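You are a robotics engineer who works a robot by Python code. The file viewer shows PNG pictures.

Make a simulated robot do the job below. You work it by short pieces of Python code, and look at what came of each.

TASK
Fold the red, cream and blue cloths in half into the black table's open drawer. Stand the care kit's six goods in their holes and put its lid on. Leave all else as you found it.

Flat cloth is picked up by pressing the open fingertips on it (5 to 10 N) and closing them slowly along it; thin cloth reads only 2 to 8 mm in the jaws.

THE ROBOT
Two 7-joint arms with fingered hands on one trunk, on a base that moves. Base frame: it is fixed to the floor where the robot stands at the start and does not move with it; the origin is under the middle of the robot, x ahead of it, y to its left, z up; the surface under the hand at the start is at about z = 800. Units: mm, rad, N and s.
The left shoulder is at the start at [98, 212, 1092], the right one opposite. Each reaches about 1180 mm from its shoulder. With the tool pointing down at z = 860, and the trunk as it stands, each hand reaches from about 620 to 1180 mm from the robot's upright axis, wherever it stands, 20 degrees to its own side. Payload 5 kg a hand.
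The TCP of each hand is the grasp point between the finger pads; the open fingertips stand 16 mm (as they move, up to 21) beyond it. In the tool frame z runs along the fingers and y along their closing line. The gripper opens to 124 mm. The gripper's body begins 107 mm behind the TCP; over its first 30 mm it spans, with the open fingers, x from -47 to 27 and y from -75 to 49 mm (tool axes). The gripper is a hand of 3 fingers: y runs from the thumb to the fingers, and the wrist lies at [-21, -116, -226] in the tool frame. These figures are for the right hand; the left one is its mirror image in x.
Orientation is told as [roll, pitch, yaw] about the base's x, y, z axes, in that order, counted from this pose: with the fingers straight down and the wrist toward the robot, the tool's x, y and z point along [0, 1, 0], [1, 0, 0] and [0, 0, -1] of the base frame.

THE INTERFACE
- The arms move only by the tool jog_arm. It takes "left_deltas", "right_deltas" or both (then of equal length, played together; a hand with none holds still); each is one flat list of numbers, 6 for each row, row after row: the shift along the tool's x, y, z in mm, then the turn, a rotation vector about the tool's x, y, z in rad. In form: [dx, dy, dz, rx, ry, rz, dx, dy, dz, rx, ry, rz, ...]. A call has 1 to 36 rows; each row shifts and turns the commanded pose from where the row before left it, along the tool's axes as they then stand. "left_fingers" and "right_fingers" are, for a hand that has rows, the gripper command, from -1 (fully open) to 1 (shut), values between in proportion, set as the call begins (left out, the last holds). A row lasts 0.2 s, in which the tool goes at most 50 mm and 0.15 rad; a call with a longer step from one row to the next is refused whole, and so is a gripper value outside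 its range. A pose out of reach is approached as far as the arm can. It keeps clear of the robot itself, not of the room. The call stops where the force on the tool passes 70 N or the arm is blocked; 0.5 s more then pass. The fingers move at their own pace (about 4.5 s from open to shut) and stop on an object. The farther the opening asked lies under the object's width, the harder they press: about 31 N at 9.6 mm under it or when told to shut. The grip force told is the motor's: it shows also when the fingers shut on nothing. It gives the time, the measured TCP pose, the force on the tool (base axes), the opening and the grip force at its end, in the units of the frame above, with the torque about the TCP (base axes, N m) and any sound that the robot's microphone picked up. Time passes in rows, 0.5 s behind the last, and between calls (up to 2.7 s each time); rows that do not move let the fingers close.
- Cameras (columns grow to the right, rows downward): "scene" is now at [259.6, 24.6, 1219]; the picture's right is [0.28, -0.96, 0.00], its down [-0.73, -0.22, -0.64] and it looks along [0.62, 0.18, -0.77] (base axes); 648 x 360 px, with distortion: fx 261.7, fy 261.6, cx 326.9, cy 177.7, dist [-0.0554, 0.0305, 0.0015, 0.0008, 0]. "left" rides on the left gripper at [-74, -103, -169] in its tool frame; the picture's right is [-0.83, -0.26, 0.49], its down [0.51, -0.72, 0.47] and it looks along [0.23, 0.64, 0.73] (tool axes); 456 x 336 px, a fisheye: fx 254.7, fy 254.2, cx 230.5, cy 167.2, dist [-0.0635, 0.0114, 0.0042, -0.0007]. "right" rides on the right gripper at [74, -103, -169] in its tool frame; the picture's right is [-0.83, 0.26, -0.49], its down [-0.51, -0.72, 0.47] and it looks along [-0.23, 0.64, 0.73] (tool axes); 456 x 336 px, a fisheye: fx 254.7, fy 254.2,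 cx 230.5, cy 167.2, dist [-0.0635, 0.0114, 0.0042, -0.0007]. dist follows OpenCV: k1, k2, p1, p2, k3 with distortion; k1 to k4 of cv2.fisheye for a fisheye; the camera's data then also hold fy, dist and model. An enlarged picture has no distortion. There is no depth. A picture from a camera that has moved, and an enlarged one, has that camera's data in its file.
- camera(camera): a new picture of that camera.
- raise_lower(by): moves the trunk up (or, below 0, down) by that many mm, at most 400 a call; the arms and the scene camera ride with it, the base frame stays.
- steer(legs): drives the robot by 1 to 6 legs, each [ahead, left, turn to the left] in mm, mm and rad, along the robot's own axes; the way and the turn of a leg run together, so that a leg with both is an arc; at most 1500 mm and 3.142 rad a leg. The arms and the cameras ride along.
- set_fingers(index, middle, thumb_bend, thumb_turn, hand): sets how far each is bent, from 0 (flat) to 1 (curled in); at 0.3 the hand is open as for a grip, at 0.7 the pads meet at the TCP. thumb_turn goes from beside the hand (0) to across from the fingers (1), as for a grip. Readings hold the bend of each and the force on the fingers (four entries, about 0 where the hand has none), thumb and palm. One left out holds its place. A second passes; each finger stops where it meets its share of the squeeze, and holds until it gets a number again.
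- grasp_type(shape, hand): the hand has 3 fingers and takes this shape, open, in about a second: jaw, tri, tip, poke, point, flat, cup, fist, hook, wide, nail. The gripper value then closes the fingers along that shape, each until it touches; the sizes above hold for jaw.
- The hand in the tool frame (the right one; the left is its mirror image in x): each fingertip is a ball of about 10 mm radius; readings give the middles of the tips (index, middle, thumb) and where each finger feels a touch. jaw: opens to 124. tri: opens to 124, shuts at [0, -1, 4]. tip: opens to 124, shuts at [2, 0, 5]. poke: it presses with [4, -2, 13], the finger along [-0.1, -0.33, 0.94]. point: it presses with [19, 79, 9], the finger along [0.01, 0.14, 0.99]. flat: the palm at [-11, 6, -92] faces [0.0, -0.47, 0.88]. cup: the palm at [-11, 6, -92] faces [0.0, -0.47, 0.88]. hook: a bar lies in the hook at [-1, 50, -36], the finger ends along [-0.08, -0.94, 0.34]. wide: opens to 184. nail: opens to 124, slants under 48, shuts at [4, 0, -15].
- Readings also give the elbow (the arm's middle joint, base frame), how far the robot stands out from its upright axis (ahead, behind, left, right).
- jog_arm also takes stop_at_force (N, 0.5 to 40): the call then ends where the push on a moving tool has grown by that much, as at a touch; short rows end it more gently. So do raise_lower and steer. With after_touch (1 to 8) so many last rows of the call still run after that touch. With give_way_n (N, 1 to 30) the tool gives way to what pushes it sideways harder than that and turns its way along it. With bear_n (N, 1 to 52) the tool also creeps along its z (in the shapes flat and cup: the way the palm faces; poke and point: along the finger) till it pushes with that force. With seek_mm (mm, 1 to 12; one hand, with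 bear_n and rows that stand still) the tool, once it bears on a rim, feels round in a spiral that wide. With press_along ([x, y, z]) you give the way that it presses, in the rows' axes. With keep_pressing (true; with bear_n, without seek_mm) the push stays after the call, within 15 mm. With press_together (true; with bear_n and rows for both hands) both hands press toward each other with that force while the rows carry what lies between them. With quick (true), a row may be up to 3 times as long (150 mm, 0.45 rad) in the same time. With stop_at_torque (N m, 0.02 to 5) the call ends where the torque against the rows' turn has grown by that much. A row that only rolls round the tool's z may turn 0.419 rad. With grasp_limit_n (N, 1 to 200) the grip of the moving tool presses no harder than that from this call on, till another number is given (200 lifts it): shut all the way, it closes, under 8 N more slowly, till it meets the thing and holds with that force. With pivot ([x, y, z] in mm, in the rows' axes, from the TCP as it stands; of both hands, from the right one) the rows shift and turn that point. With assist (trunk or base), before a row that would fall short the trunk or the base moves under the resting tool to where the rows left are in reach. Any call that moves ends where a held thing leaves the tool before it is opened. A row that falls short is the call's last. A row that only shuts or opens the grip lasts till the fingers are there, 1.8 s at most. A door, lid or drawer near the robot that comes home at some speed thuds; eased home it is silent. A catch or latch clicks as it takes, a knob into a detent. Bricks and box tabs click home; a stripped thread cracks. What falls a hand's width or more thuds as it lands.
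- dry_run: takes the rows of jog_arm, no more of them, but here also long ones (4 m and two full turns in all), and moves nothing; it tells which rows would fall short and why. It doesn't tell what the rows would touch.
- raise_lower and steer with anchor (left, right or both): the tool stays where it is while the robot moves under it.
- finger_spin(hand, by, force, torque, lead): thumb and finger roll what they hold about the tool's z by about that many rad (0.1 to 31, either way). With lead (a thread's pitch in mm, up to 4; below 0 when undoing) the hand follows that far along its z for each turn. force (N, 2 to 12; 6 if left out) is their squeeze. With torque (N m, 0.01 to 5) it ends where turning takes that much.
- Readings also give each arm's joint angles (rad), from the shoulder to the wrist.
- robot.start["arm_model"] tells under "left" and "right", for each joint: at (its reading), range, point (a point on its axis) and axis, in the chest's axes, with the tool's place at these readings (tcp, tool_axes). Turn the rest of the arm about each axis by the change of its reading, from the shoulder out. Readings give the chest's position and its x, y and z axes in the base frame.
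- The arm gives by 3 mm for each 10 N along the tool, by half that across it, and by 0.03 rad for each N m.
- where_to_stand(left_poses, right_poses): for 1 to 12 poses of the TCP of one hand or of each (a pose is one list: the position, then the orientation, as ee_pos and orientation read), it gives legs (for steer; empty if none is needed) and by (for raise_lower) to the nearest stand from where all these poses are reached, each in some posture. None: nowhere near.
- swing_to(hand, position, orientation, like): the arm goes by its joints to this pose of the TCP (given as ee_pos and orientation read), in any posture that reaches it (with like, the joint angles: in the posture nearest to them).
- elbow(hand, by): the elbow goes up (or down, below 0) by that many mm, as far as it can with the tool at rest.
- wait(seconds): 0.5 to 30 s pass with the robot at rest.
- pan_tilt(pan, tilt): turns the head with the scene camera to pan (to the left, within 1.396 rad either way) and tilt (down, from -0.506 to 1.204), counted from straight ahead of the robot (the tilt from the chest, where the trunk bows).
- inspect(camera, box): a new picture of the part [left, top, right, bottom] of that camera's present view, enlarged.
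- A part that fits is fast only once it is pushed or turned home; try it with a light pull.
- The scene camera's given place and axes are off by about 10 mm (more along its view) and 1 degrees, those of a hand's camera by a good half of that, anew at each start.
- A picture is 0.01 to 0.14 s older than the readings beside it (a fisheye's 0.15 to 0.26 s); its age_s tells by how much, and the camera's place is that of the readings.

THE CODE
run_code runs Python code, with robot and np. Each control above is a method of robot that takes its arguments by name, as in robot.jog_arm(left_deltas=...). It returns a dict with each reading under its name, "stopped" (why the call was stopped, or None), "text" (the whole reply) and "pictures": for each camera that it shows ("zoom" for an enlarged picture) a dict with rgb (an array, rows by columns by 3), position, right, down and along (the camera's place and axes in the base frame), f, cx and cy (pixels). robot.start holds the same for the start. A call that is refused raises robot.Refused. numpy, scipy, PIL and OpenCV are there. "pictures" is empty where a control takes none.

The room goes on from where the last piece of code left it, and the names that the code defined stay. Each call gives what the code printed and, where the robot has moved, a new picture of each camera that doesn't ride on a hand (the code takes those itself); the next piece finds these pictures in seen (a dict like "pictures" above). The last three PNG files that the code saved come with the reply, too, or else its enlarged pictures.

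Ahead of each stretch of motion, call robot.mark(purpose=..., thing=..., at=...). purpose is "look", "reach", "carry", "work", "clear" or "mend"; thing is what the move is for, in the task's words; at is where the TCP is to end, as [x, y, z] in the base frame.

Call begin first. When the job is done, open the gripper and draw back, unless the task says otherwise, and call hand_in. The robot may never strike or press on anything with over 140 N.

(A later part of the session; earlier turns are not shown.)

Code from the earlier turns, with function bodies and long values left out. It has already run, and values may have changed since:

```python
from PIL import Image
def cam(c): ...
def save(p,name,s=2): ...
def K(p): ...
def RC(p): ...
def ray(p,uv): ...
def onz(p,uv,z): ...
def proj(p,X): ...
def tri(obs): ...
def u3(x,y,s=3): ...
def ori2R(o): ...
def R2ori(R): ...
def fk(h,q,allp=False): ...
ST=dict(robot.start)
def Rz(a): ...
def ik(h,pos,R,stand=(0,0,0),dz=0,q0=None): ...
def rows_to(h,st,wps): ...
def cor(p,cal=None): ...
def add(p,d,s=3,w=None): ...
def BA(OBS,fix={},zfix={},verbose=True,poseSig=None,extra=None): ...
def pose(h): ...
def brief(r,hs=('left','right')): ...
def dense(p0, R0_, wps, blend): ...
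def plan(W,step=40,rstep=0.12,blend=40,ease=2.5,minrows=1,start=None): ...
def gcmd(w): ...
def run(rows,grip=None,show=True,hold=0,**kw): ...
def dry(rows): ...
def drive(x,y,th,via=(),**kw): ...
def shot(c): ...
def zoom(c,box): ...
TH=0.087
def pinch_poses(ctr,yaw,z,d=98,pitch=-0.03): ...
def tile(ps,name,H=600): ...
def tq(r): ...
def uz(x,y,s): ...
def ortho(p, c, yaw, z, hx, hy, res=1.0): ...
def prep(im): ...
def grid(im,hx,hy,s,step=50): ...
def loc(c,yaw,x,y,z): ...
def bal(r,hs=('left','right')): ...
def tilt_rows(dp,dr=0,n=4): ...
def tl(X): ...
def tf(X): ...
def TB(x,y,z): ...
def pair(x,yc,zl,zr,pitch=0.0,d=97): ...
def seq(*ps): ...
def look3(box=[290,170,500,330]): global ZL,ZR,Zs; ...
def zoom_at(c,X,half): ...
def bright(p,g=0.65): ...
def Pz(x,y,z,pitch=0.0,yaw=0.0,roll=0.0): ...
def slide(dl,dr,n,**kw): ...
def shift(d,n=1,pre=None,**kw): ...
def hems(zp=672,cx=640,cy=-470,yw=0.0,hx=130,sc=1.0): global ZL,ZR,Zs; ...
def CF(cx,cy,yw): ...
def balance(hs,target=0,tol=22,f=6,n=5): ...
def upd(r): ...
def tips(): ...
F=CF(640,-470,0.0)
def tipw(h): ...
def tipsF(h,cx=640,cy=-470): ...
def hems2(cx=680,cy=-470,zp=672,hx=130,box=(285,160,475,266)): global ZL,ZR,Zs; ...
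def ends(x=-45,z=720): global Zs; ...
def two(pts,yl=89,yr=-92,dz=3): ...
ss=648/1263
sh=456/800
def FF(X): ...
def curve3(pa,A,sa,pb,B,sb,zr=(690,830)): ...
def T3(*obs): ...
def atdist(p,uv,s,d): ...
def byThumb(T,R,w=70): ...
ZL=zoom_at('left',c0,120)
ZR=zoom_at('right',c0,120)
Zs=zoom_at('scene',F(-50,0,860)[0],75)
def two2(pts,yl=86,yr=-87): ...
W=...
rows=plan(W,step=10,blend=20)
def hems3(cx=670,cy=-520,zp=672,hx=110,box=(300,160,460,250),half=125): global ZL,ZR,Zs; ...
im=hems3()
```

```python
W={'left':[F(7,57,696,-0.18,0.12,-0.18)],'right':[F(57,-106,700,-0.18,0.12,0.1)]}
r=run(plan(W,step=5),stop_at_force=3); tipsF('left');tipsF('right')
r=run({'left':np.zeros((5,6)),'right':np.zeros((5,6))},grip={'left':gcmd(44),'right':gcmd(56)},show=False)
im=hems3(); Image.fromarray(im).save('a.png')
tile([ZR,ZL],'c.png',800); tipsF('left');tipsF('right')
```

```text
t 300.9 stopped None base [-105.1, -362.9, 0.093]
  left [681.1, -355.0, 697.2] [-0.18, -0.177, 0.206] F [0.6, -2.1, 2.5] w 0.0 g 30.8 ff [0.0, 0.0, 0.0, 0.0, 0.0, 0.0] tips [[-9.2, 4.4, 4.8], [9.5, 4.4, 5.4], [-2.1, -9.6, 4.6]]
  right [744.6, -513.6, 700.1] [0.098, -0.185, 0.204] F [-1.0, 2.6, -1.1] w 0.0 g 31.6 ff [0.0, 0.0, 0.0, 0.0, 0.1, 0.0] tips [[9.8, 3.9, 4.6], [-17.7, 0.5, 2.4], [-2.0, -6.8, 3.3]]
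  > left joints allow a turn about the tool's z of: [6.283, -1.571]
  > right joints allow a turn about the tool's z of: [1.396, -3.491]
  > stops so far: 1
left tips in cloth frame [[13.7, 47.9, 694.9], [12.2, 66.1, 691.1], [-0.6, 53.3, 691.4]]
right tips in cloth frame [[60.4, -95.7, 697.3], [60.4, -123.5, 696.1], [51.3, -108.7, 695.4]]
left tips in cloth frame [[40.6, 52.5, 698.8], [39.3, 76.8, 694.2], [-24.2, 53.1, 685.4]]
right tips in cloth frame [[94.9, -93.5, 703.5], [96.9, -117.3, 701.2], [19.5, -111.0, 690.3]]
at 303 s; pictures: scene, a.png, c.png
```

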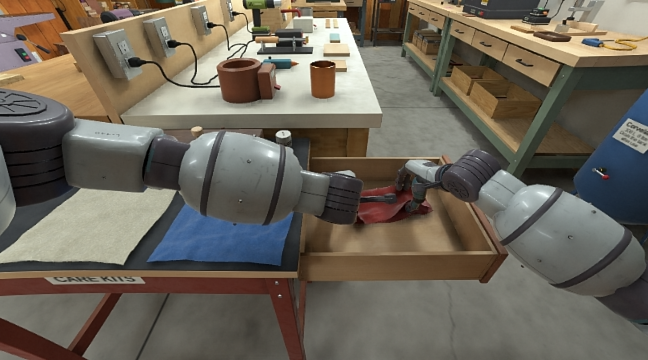

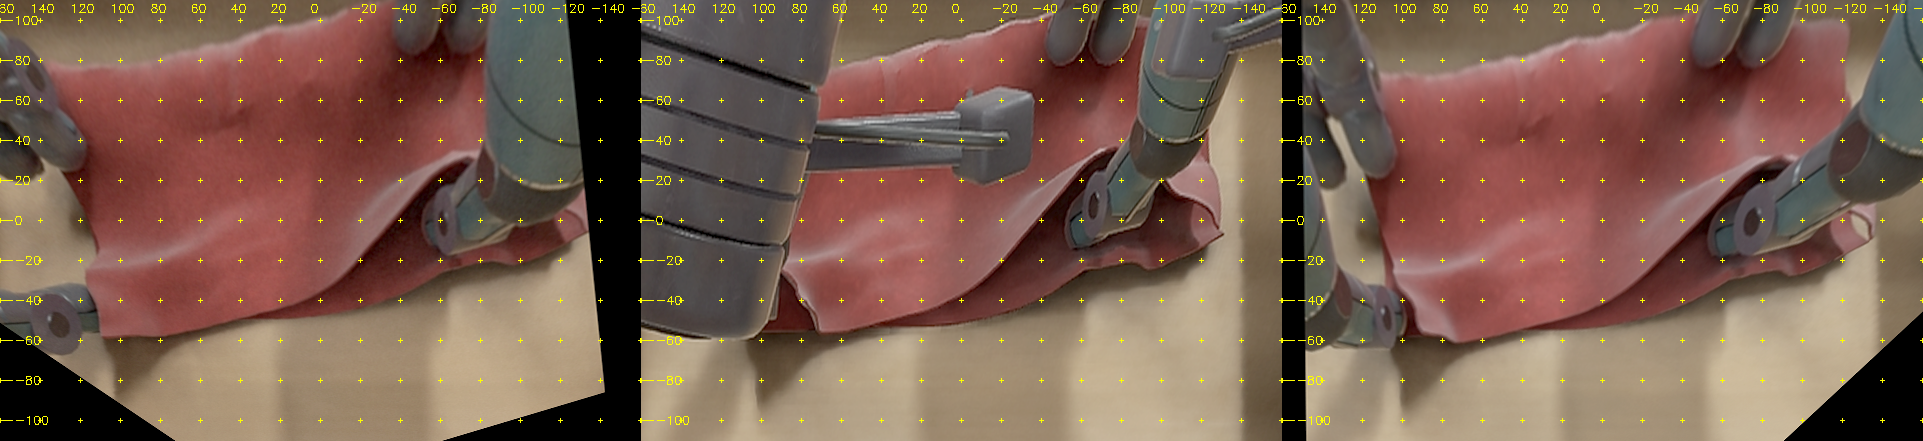

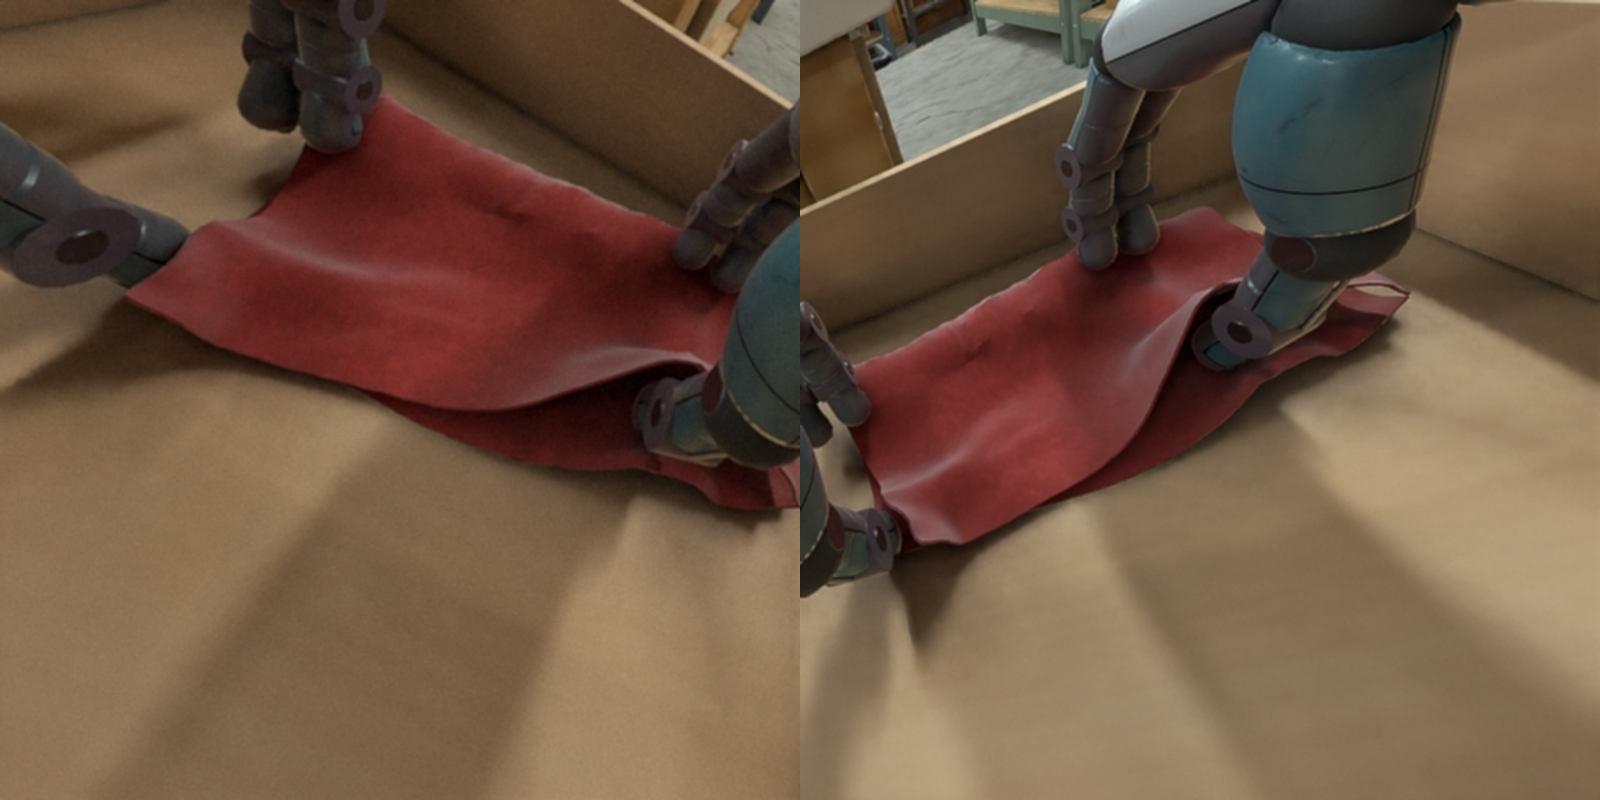

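```python
robot.mark(purpose='clear',thing='red cloth',at=list(F(-10,80,800)[0]))
W={'left':[F(-6,64,703,-0.18,0.12,-0.18),F(-18,72,722,-0.16,0.1,-0.15),F(-15,75,790,-0.05,0,0)],'right':[F(38,-108,704,-0.2,0.12,0.1),F(12,-112,716,-0.2,0.1,0.08),F(0,-115,790,-0.05,0,0)]}
r=run(plan(W,step=[7,9,20],blend=12),hold=2)
im=hems3(); Image.fromarray(im).save('a.png')
tile([ZR,ZL],'c.png',800)
```

```text
t 306.0 stopped None base [-105.0, -362.9, 0.093]
  left [657.0, -339.0, 789.6] [0.0, -0.047, 0.091] F [0.3, 0.5, 0.1] w 43.7 g 0.1 ff [0.1, 0.0, 0.0, 0.1, 0.1, 0.1] tips [[-8.2, 31.8, 4.9], [16.5, 32.5, 5.2], [0.1, -33.9, 4.7]]
  right [688.6, -527.5, 790.4] [0.002, -0.047, 0.087] F [-0.1, 0.0, -0.4] w 56.2 g 0.1 ff [0.0, 0.1, 0.0, 0.1, 0.0, 0.0] tips [[8.5, 38.6, 4.8], [-15.5, 37.4, 4.6], [0.0, -38.3, 4.1]]
  > left joints allow a turn about the tool's z of: [1.047, -0.873]
  > right joints allow a turn about the tool's z of: [1.92, -3.84]
  > stops so far: 1
at 306 s; pictures: scene, a.png, c.png
```

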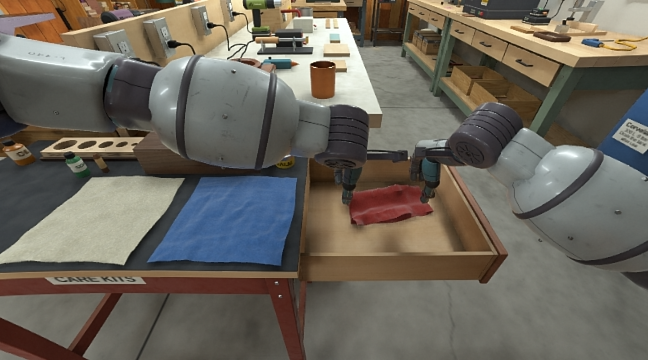

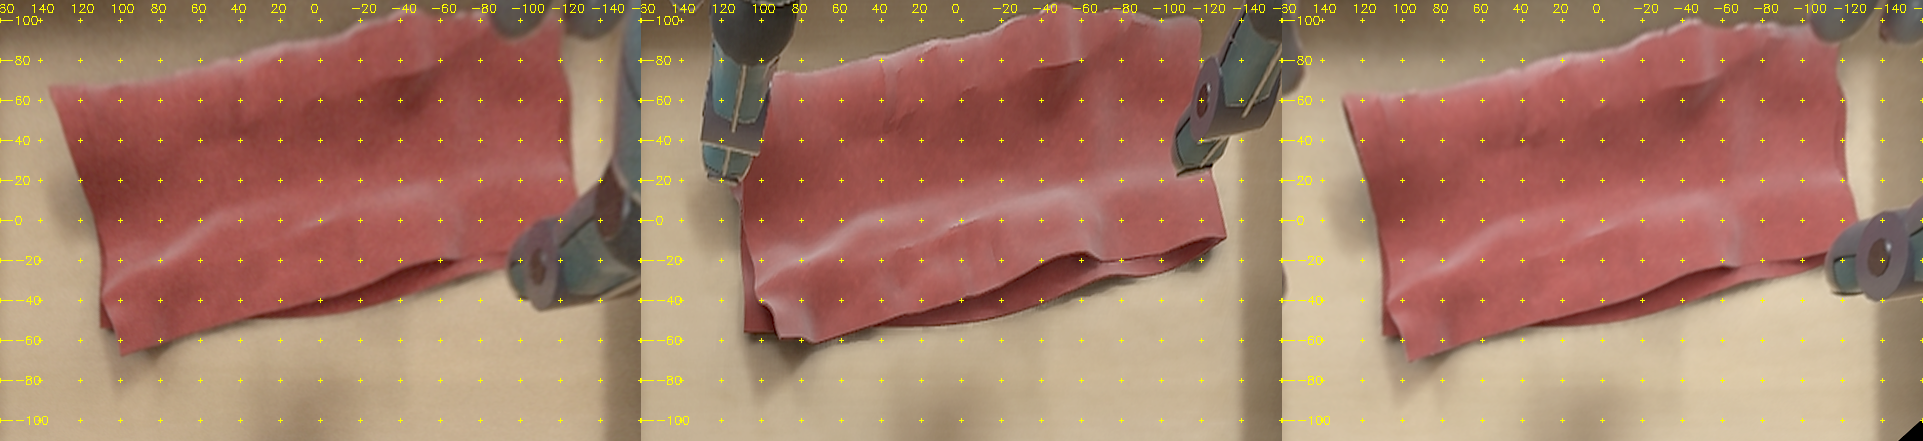

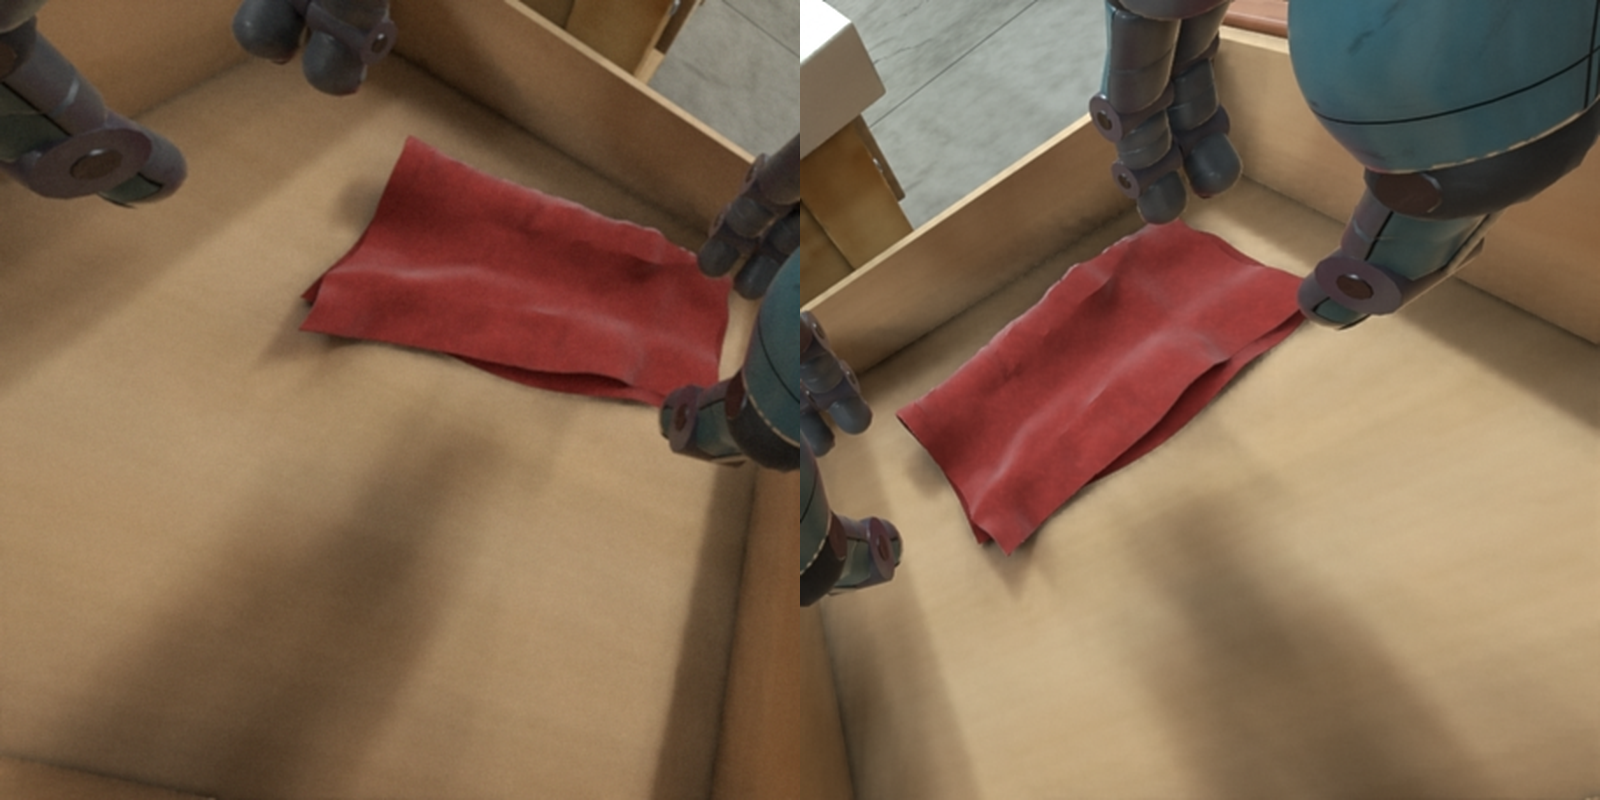

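```python
T3((ZR,(408,137),sh),(ZL,(97,415),sh)); T3((ZR,(300,329),sh),(ZL,(210,555),sh)); T3((ZR,(302,298),sh),(ZL,(180,544),sh))
def BR(x,y,z,pitch=0.0,yaw=0.0,roll=0.0):
    bx,by,bt=ST['robot x, y, heading']; return (loc([bx,by,0],bt,x,y,z),ori2R([roll,pitch,bt+yaw]))
CRM=np.array([515.3,193.0]); YC=0.076
robot.mark(purpose='reach',thing='cream cloth',at=[float(v) for v in pinch_poses(CRM,YC,815,97)['left'][0]])
rows=plan({'left':[F(-35,95,865),BR(642,97,880,-0.011)],'right':[F(-25,-95,865),BR(642,-97,883,-0.018)]},step=30,blend=40); dry(rows)
r=run(rows,grip={'left':gcmd(94),'right':gcmd(94)},show=False)
b=CRM-642*np.array([np.cos(YC),np.sin(YC)])
r=drive(b[0],b[1],YC); brief(r)
def cview(c,yaw,zp=799,hx=150,hy=160,half=135):
    global ZL,ZR,Zs
    c0=np.array([c[0],c[1],zp]); ZL=zoom_at('left',c0,half);ZR=zoom_at('right',c0,half);Zs=zoom_at('scene',c0,80)
    return np.hstack([grid(ortho(p,c0[:2],yaw,zp,hx,hy,res=0.5),hx,hy,1.0,step=20) for p in (ZR,Zs,ZL)])
Image.fromarray(cview(CRM,YC)).save('a.png')
```

```text
[ 73.1  72.9 697.3] (array([2.7, 2.7]),)
[-43.8  43.4 687.7] (array([2.2, 2.2]),)
[-23.1  61.6 661.6] (array([1.9, 1.9]),)
11 rows: every row is in reach
t 313.8 stopped None base [-121.7, 144.9, 0.069]
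  left [511.7, 284.5, 881.2] [0.0, -0.007, 0.066] F [-0.1, -0.1, 0.3] w 94.0 g 0.1 ff [0.0, 0.0, 0.0, 0.0, 0.1, 0.0] tips [[-8.0, 56.2, 5.4], [15.1, 56.5, 5.2], [-0.3, -58.6, 4.1]]
  right [525.5, 91.0, 883.5] [0.0, -0.017, 0.07] F [-0.1, -0.2, -0.3] w 93.2 g 0.1 ff [0.0, 0.0, 0.0, 0.0, 0.1, 0.1] tips [[8.4, 55.8, 5.2], [-15.9, 56.1, 5.4], [-0.7, -58.3, 4.1]]
  > stops so far: 1
at 314 s; pictures: scene, a.png
```

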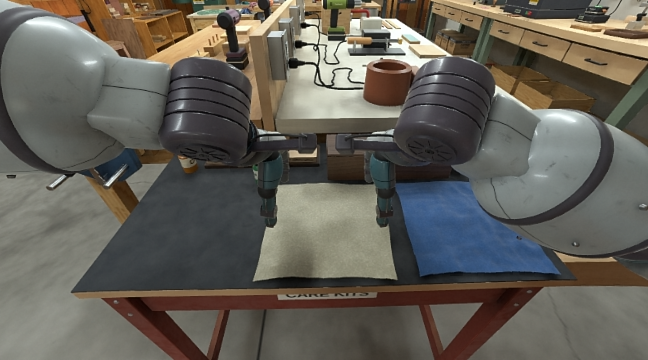

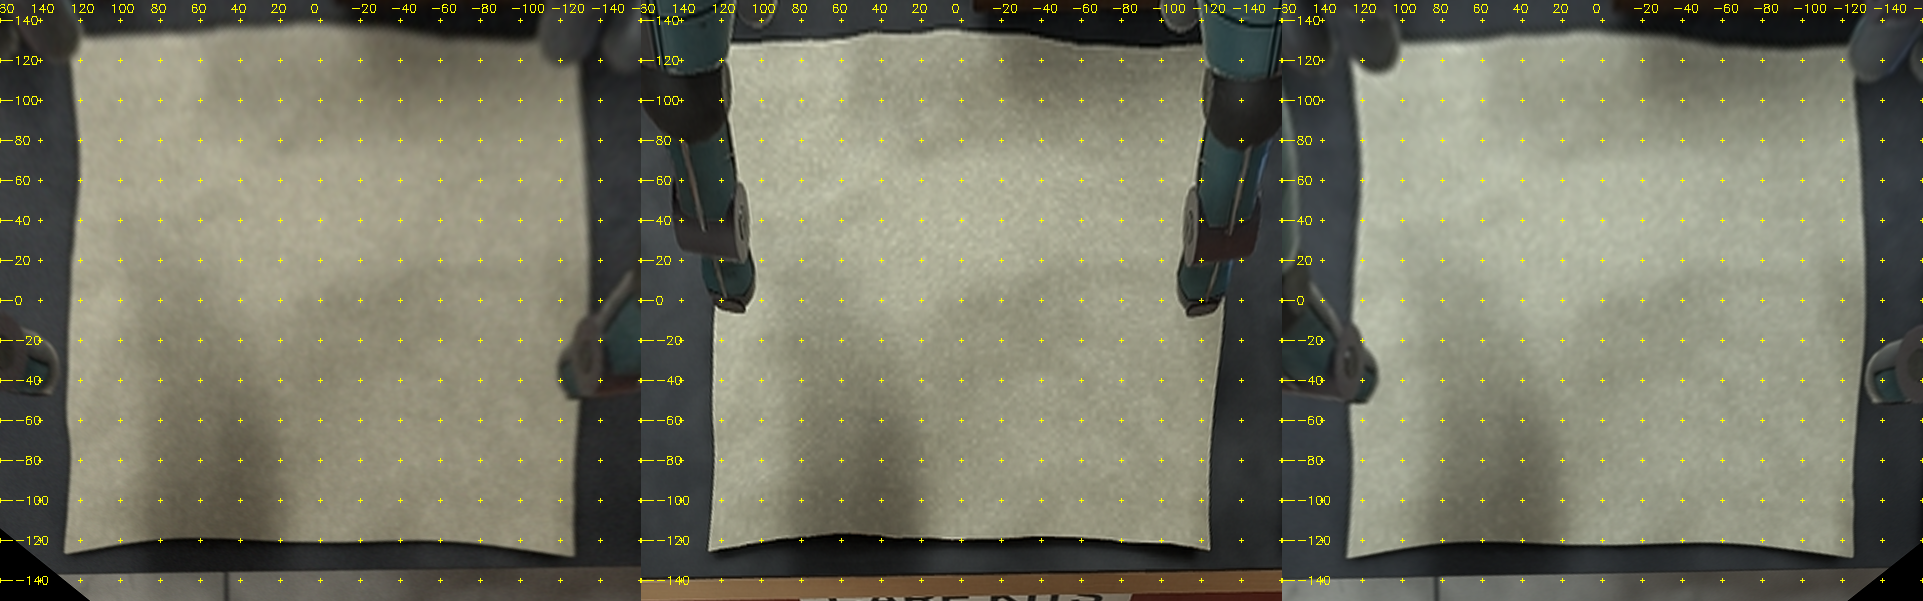

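```python
def CP(c,yaw): return lambda x,y,z,p=0.0:(loc([c[0],c[1],0],yaw,x,y,z),ori2R([0,p,yaw]))
G=CP(CRM,YC)
robot.mark(purpose='reach',thing='cream cloth',at=list(G(8,92,814)[0]))
r=run(plan({'left':[G(8,92,818,-0.011)],'right':[G(6,-98,821,-0.018)]},step=16),show=False)
r=run({'left':np.zeros((7,6)),'right':np.zeros((7,6))},bear_n=6); bal(r)
def tipsC(c,yaw):
    for h in ('left','right'):
        p,R=pose(h); T=np.array(ST[h+'_fingertips']).reshape(-1,3); print(h,np.round([Rz(-yaw)@(p+R@t-[c[0],c[1],0]) for t in T],1).tolist())
tipsC(CRM,YC)
```

```text
t 317.1 stopped None base [-121.7, 145.1, 0.069]
  left [516.4, 285.5, 812.0] [0.0, -0.007, 0.075] F [0.6, 0.5, 6.0] w 93.2 g 0.0 ff [0.1, 0.3, 0.0, 0.0, 0.0, 0.1] tips [[-8.0, 56.2, 5.4], [15.1, 56.5, 5.2], [-0.3, -58.6, 4.1]]
  right [528.7, 96.3, 816.1] [0.0, -0.017, 0.077] F [-0.6, -0.4, 5.6] w 92.9 g 0.0 ff [0.0, 0.0, 0.0, 0.0, 0.0, 0.1] tips [[8.4, 55.8, 5.2], [-16.4, 57.0, 5.0], [0.1, -57.6, 2.8]]
  > left joints allow a turn about the tool's z of: [4.363, -1.396]
  > right joints allow a turn about the tool's z of: [1.571, -4.363]
  > stops so far: 1
left Fz 6.0 centre of press y -47 x -4 touch None
right Fz 5.6 centre of press y -4 x 5 touch None
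left [[64.3, 84.1, 807.0], [64.7, 107.2, 807.2], [-50.5, 91.9, 807.5]]
right [[61.9, -89.0, 811.8], [63.1, -113.8, 812.1], [-51.5, -97.4, 812.3]]
at 317 s; pictures: scene
```

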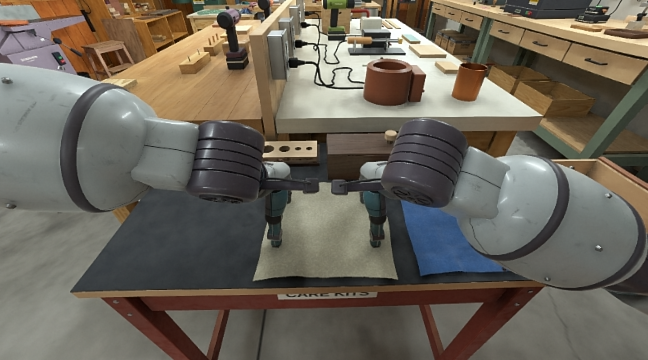

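```python
robot.mark(purpose='work',thing='cream cloth',at=list(G(8,92,812)[0]))
ok=balance(('left','right'),0,24,6,4); print(ok)
if ok:
    r=run({'left':np.zeros((6,6)),'right':np.zeros((6,6))},grip={'left':gcmd(52),'right':gcmd(52)},bear_n=6,show=False); bal(r); tipsC(CRM,YC)
Image.fromarray(cview(CRM,YC)).save('a.png'); tile([ZR,ZL],'c.png',700)
```

```text
left Fz 6.0 centre of press y -47 x -4 touch None
right Fz 5.6 centre of press y -4 x 5 touch None
left Fz 7.3 centre of press y -41 x -10 touch [None, [10.5, 57.2, 16.4], None]
right Fz 7.6 centre of press y -20 x 2 touch None
left Fz 7.7 centre of press y -46 x 4 touch [None, [11.3, 56.4, 15.6], None]
right Fz 5.3 centre of press y -35 x 9 touch None
left Fz 5.2 centre of press y -1 x 7 touch [None, [12.7, 54.9, 16.0], None]
right Fz 6.1 centre of press y -36 x 8 touch None
left Fz 6.6 centre of press y -2 x 8 touch [None, [12.7, 53.7, 15.5], None]
right Fz 3.9 centre of press y 18 x 2 touch None
False
at 321 s; pictures: scene, a.png, c.png
```

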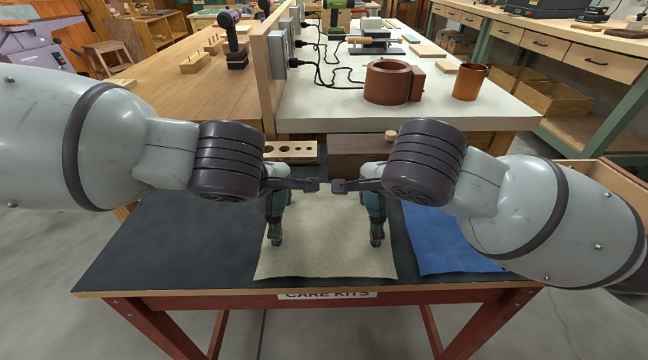

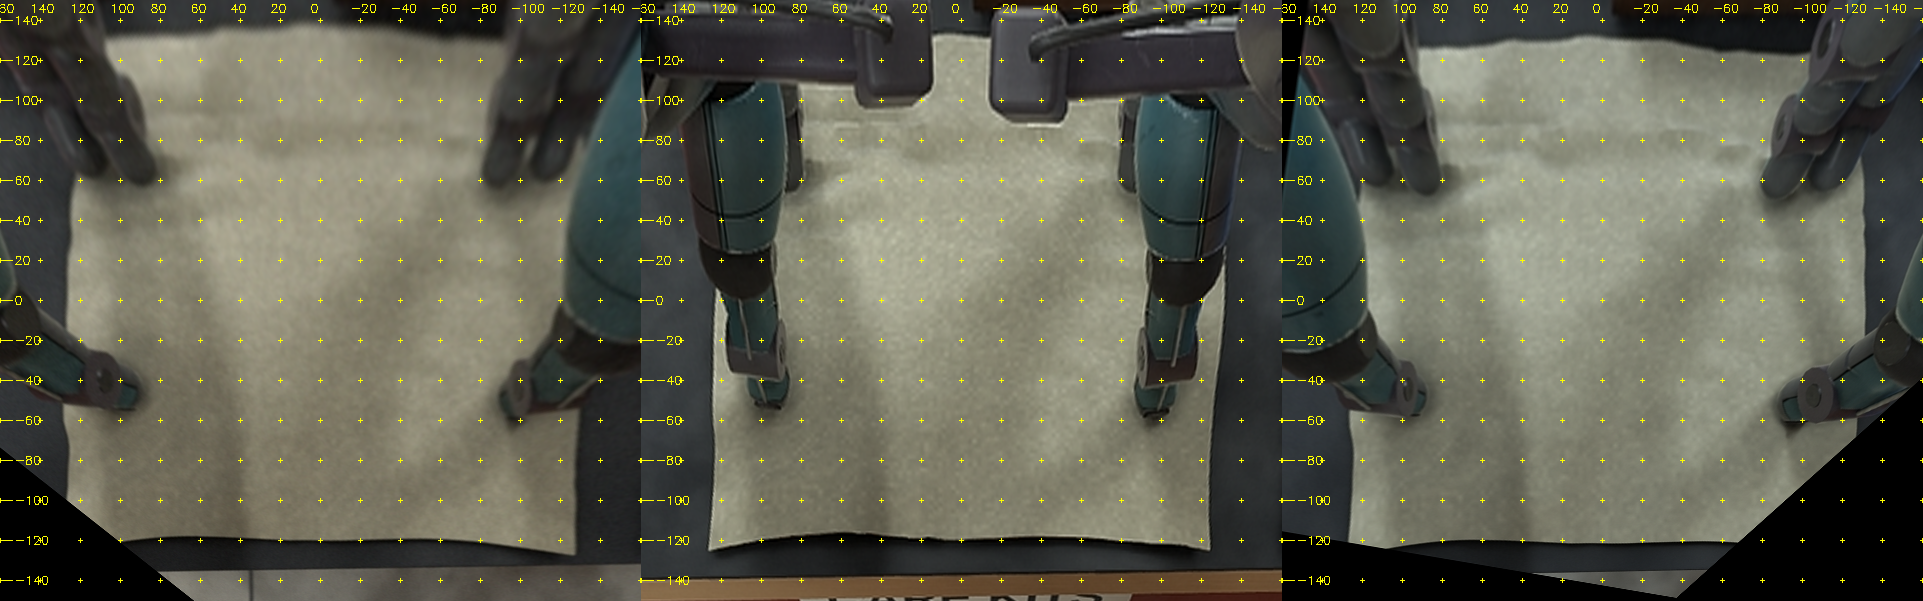

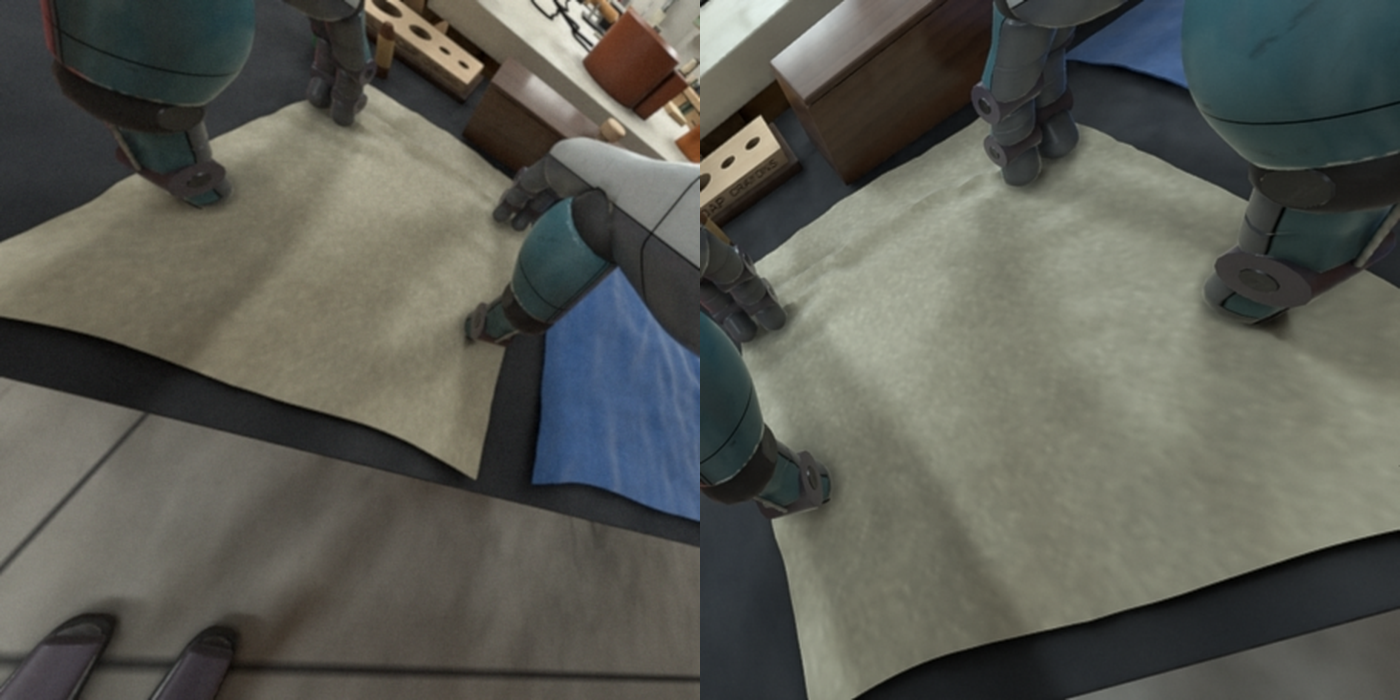

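```python
print(ST['left_orientation'],ST['right_orientation'])
r=run({'left':np.zeros((2,6)),'right':np.zeros((2,6))},bear_n=7,show=False); bal(r)
r=run({'left':np.zeros((6,6)),'right':np.zeros((6,6))},grip={'left':gcmd(50),'right':gcmd(50)},bear_n=7,show=False); bal(r); tipsC(CRM,YC)
Image.fromarray(cview(CRM,YC)).save('a.png'); tile([ZR,ZL],'c.png',700)
```

```text
[0.0, -0.002, 0.078] [0.0, -0.014, 0.08]
left Fz 6.4 centre of press y -0 x 3 touch [None, [11.8, 54.4, 16.6], None]
right Fz 7.0 centre of press y 1 x 1 touch None
left Fz 10.3 centre of press y 12 x 4 touch [None, None, [-4.4, -23.7, 14.7]]
right Fz 9.1 centre of press y 15 x 0 touch [None, None, [5.6, -22.0, 15.8]]
left [[28.4, 84.1, 808.1], [33.8, 106.7, 807.1], [-10.2, 91.5, 809.8]]
right [[25.0, -89.7, 811.9], [32.4, -112.2, 810.8], [-10.8, -96.4, 812.7]]
at 324 s; pictures: scene, a.png, c.png
```

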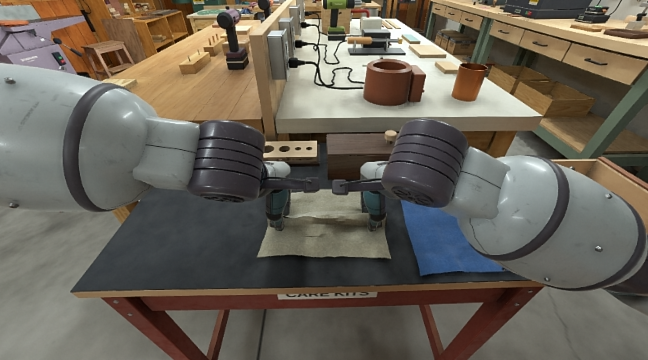

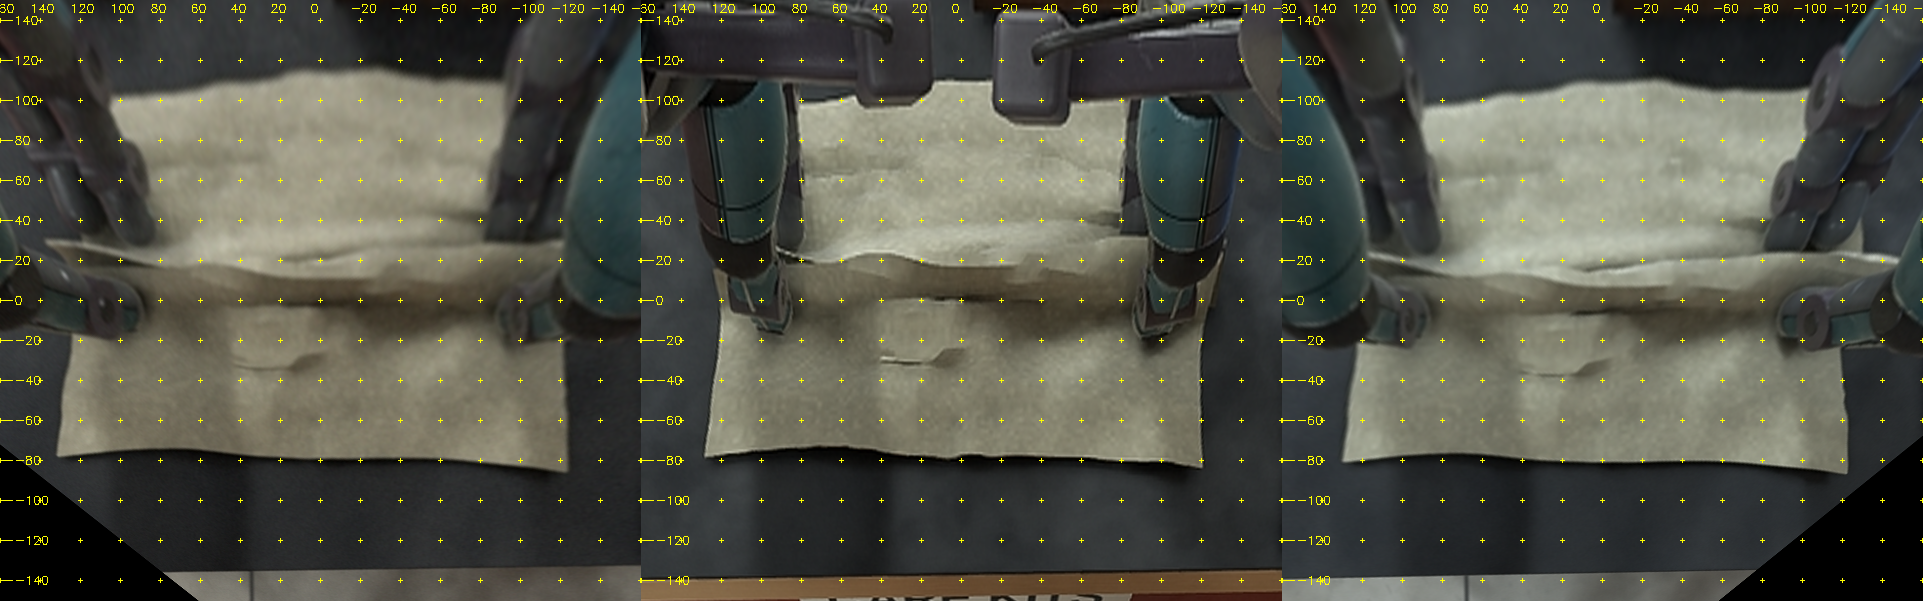

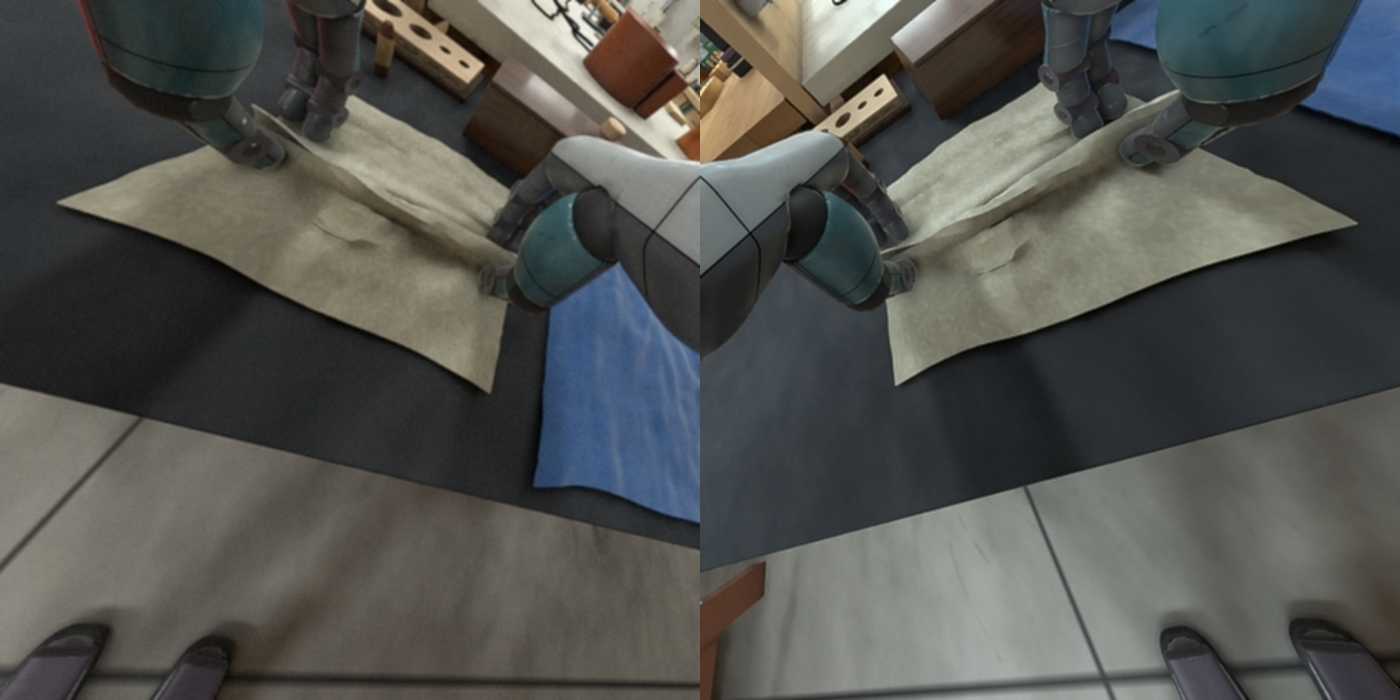

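```python
print(ST['left_gripper_width'],ST['right_gripper_width'])
rows={'left':tilt_rows(0.03,n=2),'right':tilt_rows(0.04,n=2)}
r=run(rows,bear_n=5,show=False); bal(r)
r=run({'left':np.zeros((6,6)),'right':np.zeros((6,6))},grip={'left':1,'right':1},bear_n=5); bal(r); tipsC(CRM,YC)
Image.fromarray(cview(CRM,YC)).save('a.png'); tile([ZR,ZL],'c.png',700)
```

```text
26.6 26.3
left Fz 1.3 centre of press y 23 x -10 touch None
right Fz 0.9 centre of press y 61 x 61 touch None
t 329.2 stopped None base [-121.7, 145.1, 0.069]
  left [517.9, 286.2, 812.2] [0.003, 0.021, 0.074] F [0.6, 1.1, 5.1] w 5.9 g 31.4 ff [0.0, 0.0, 0.0, 0.0, 0.1, 0.1] tips [[-8.1, 21.2, 4.9], [14.6, 13.1, 4.1], [-2.2, 1.3, 0.4]]
  right [530.3, 96.4, 816.5] [0.002, 0.019, 0.079] F [0.8, 0.0, 5.4] w 3.3 g 31.7 ff [0.1, 0.1, 0.0, 0.1, 0.1, 0.0] tips [[5.3, 8.2, 3.6], [-14.7, 8.9, 4.5], [-2.6, -9.4, 1.1]]
  > left joints allow a turn about the tool's z of: [4.363, -1.571]
  > right joints allow a turn about the tool's z of: [1.571, -4.363]
  > stops so far: 1
left Fz 5.1 centre of press y 10 x -4 touch None
right Fz 5.4 centre of press y 4 x 7 touch None
left [[30.7, 84.6, 806.8], [22.7, 107.3, 807.9], [11.0, 90.5, 811.8]]
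right [[15.7, -92.1, 812.8], [16.5, -112.1, 811.8], [-1.8, -100.1, 815.6]]
at 329 s; pictures: scene, a.png, c.png
```

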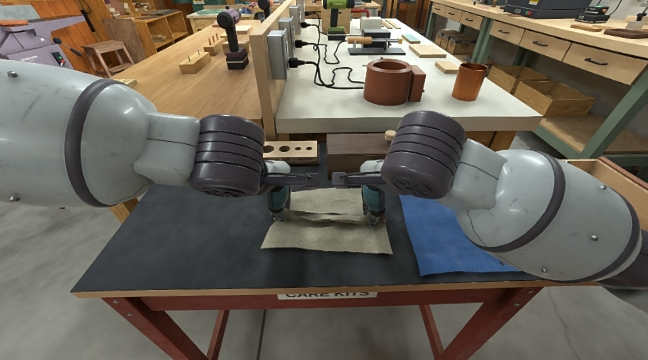

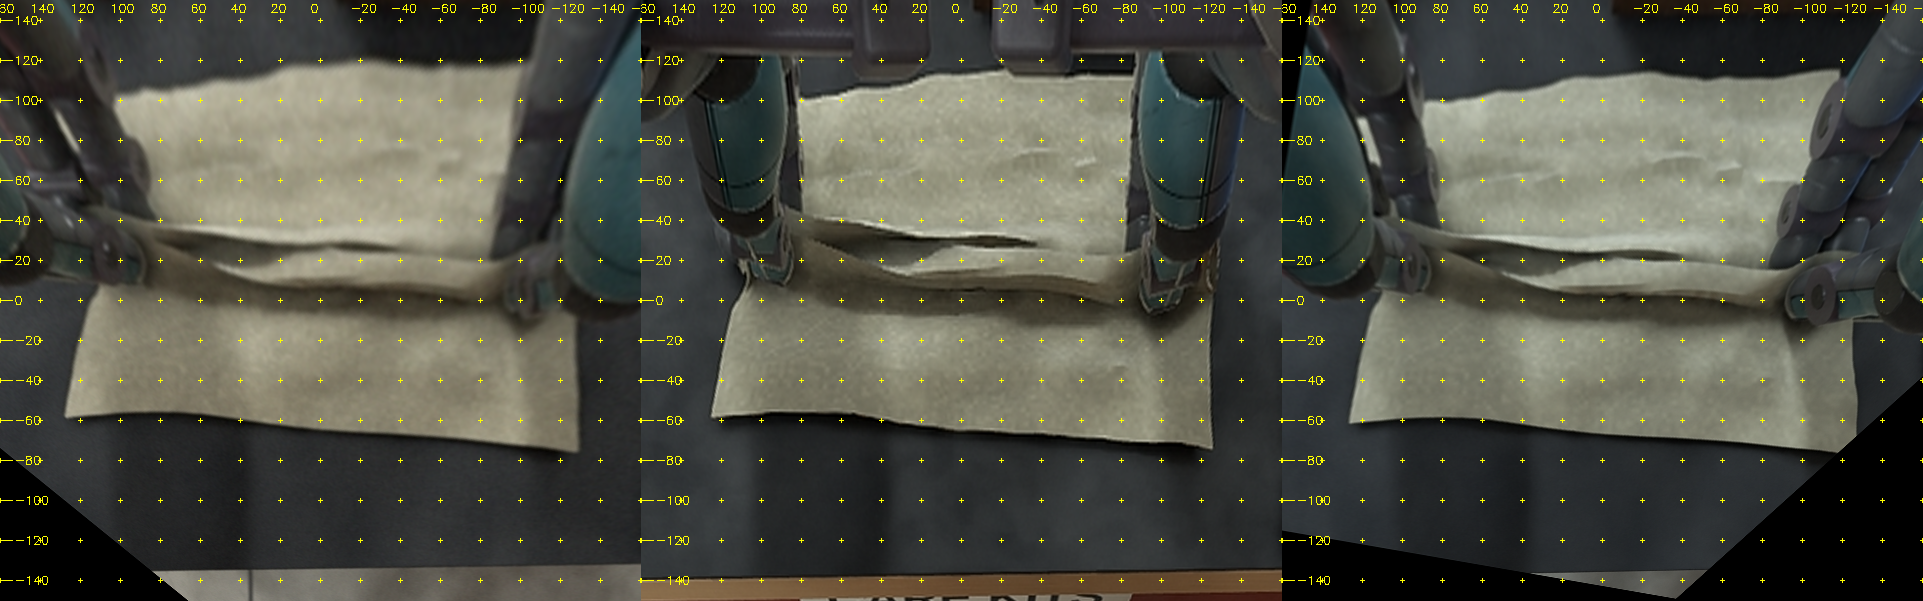

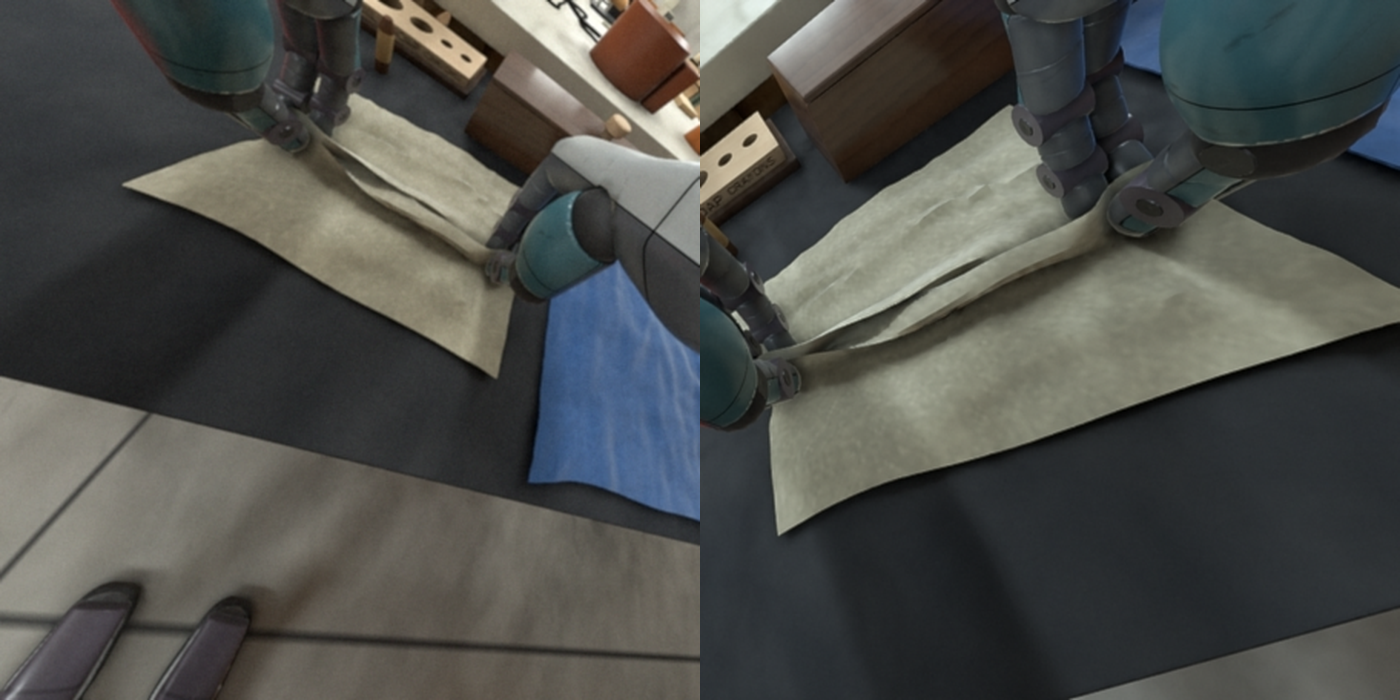

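```python
robot.mark(purpose='mend',thing='cream cloth',at=list(G(7,-98,816)[0]))
def rock(h,dp,n=3,f=6,**kw):
    T=np.array(ST[h+'_fingertips']).reshape(-1,3)[2]
    rw=np.zeros((n+1,6)); rw[:n,3]=dp/n
    return run({h:rw},bear_n=f,pivot=[float(T[0]),float(T[1]),float(T[2])],show=False,**kw)
r=rock('right',-0.12,keep_pressing=True); bal(r,('right',)); print(r['right_orientation'])
r=upd(robot.set_fingers(index=0.38,middle=0.38,hand='right')); bal(r,('right',)); tipsC(CRM,YC)
Image.fromarray(cview(CRM,YC)).save('a.png'); tile([ZR,ZL],'c.png',700)
```

```text
right Fz 5.7 centre of press y -4 x 12 touch None
[0.003, -0.099, 0.079]
right Fz -0.4 centre of press y -228 x -92 touch None
left [[30.9, 83.0, 807.6], [22.8, 107.2, 807.9], [11.0, 90.4, 811.8]]
right [[64.8, -88.2, 814.6], [60.8, -112.4, 813.1], [27.1, -92.8, 827.4]]
at 332 s; pictures: scene, a.png, c.png
```

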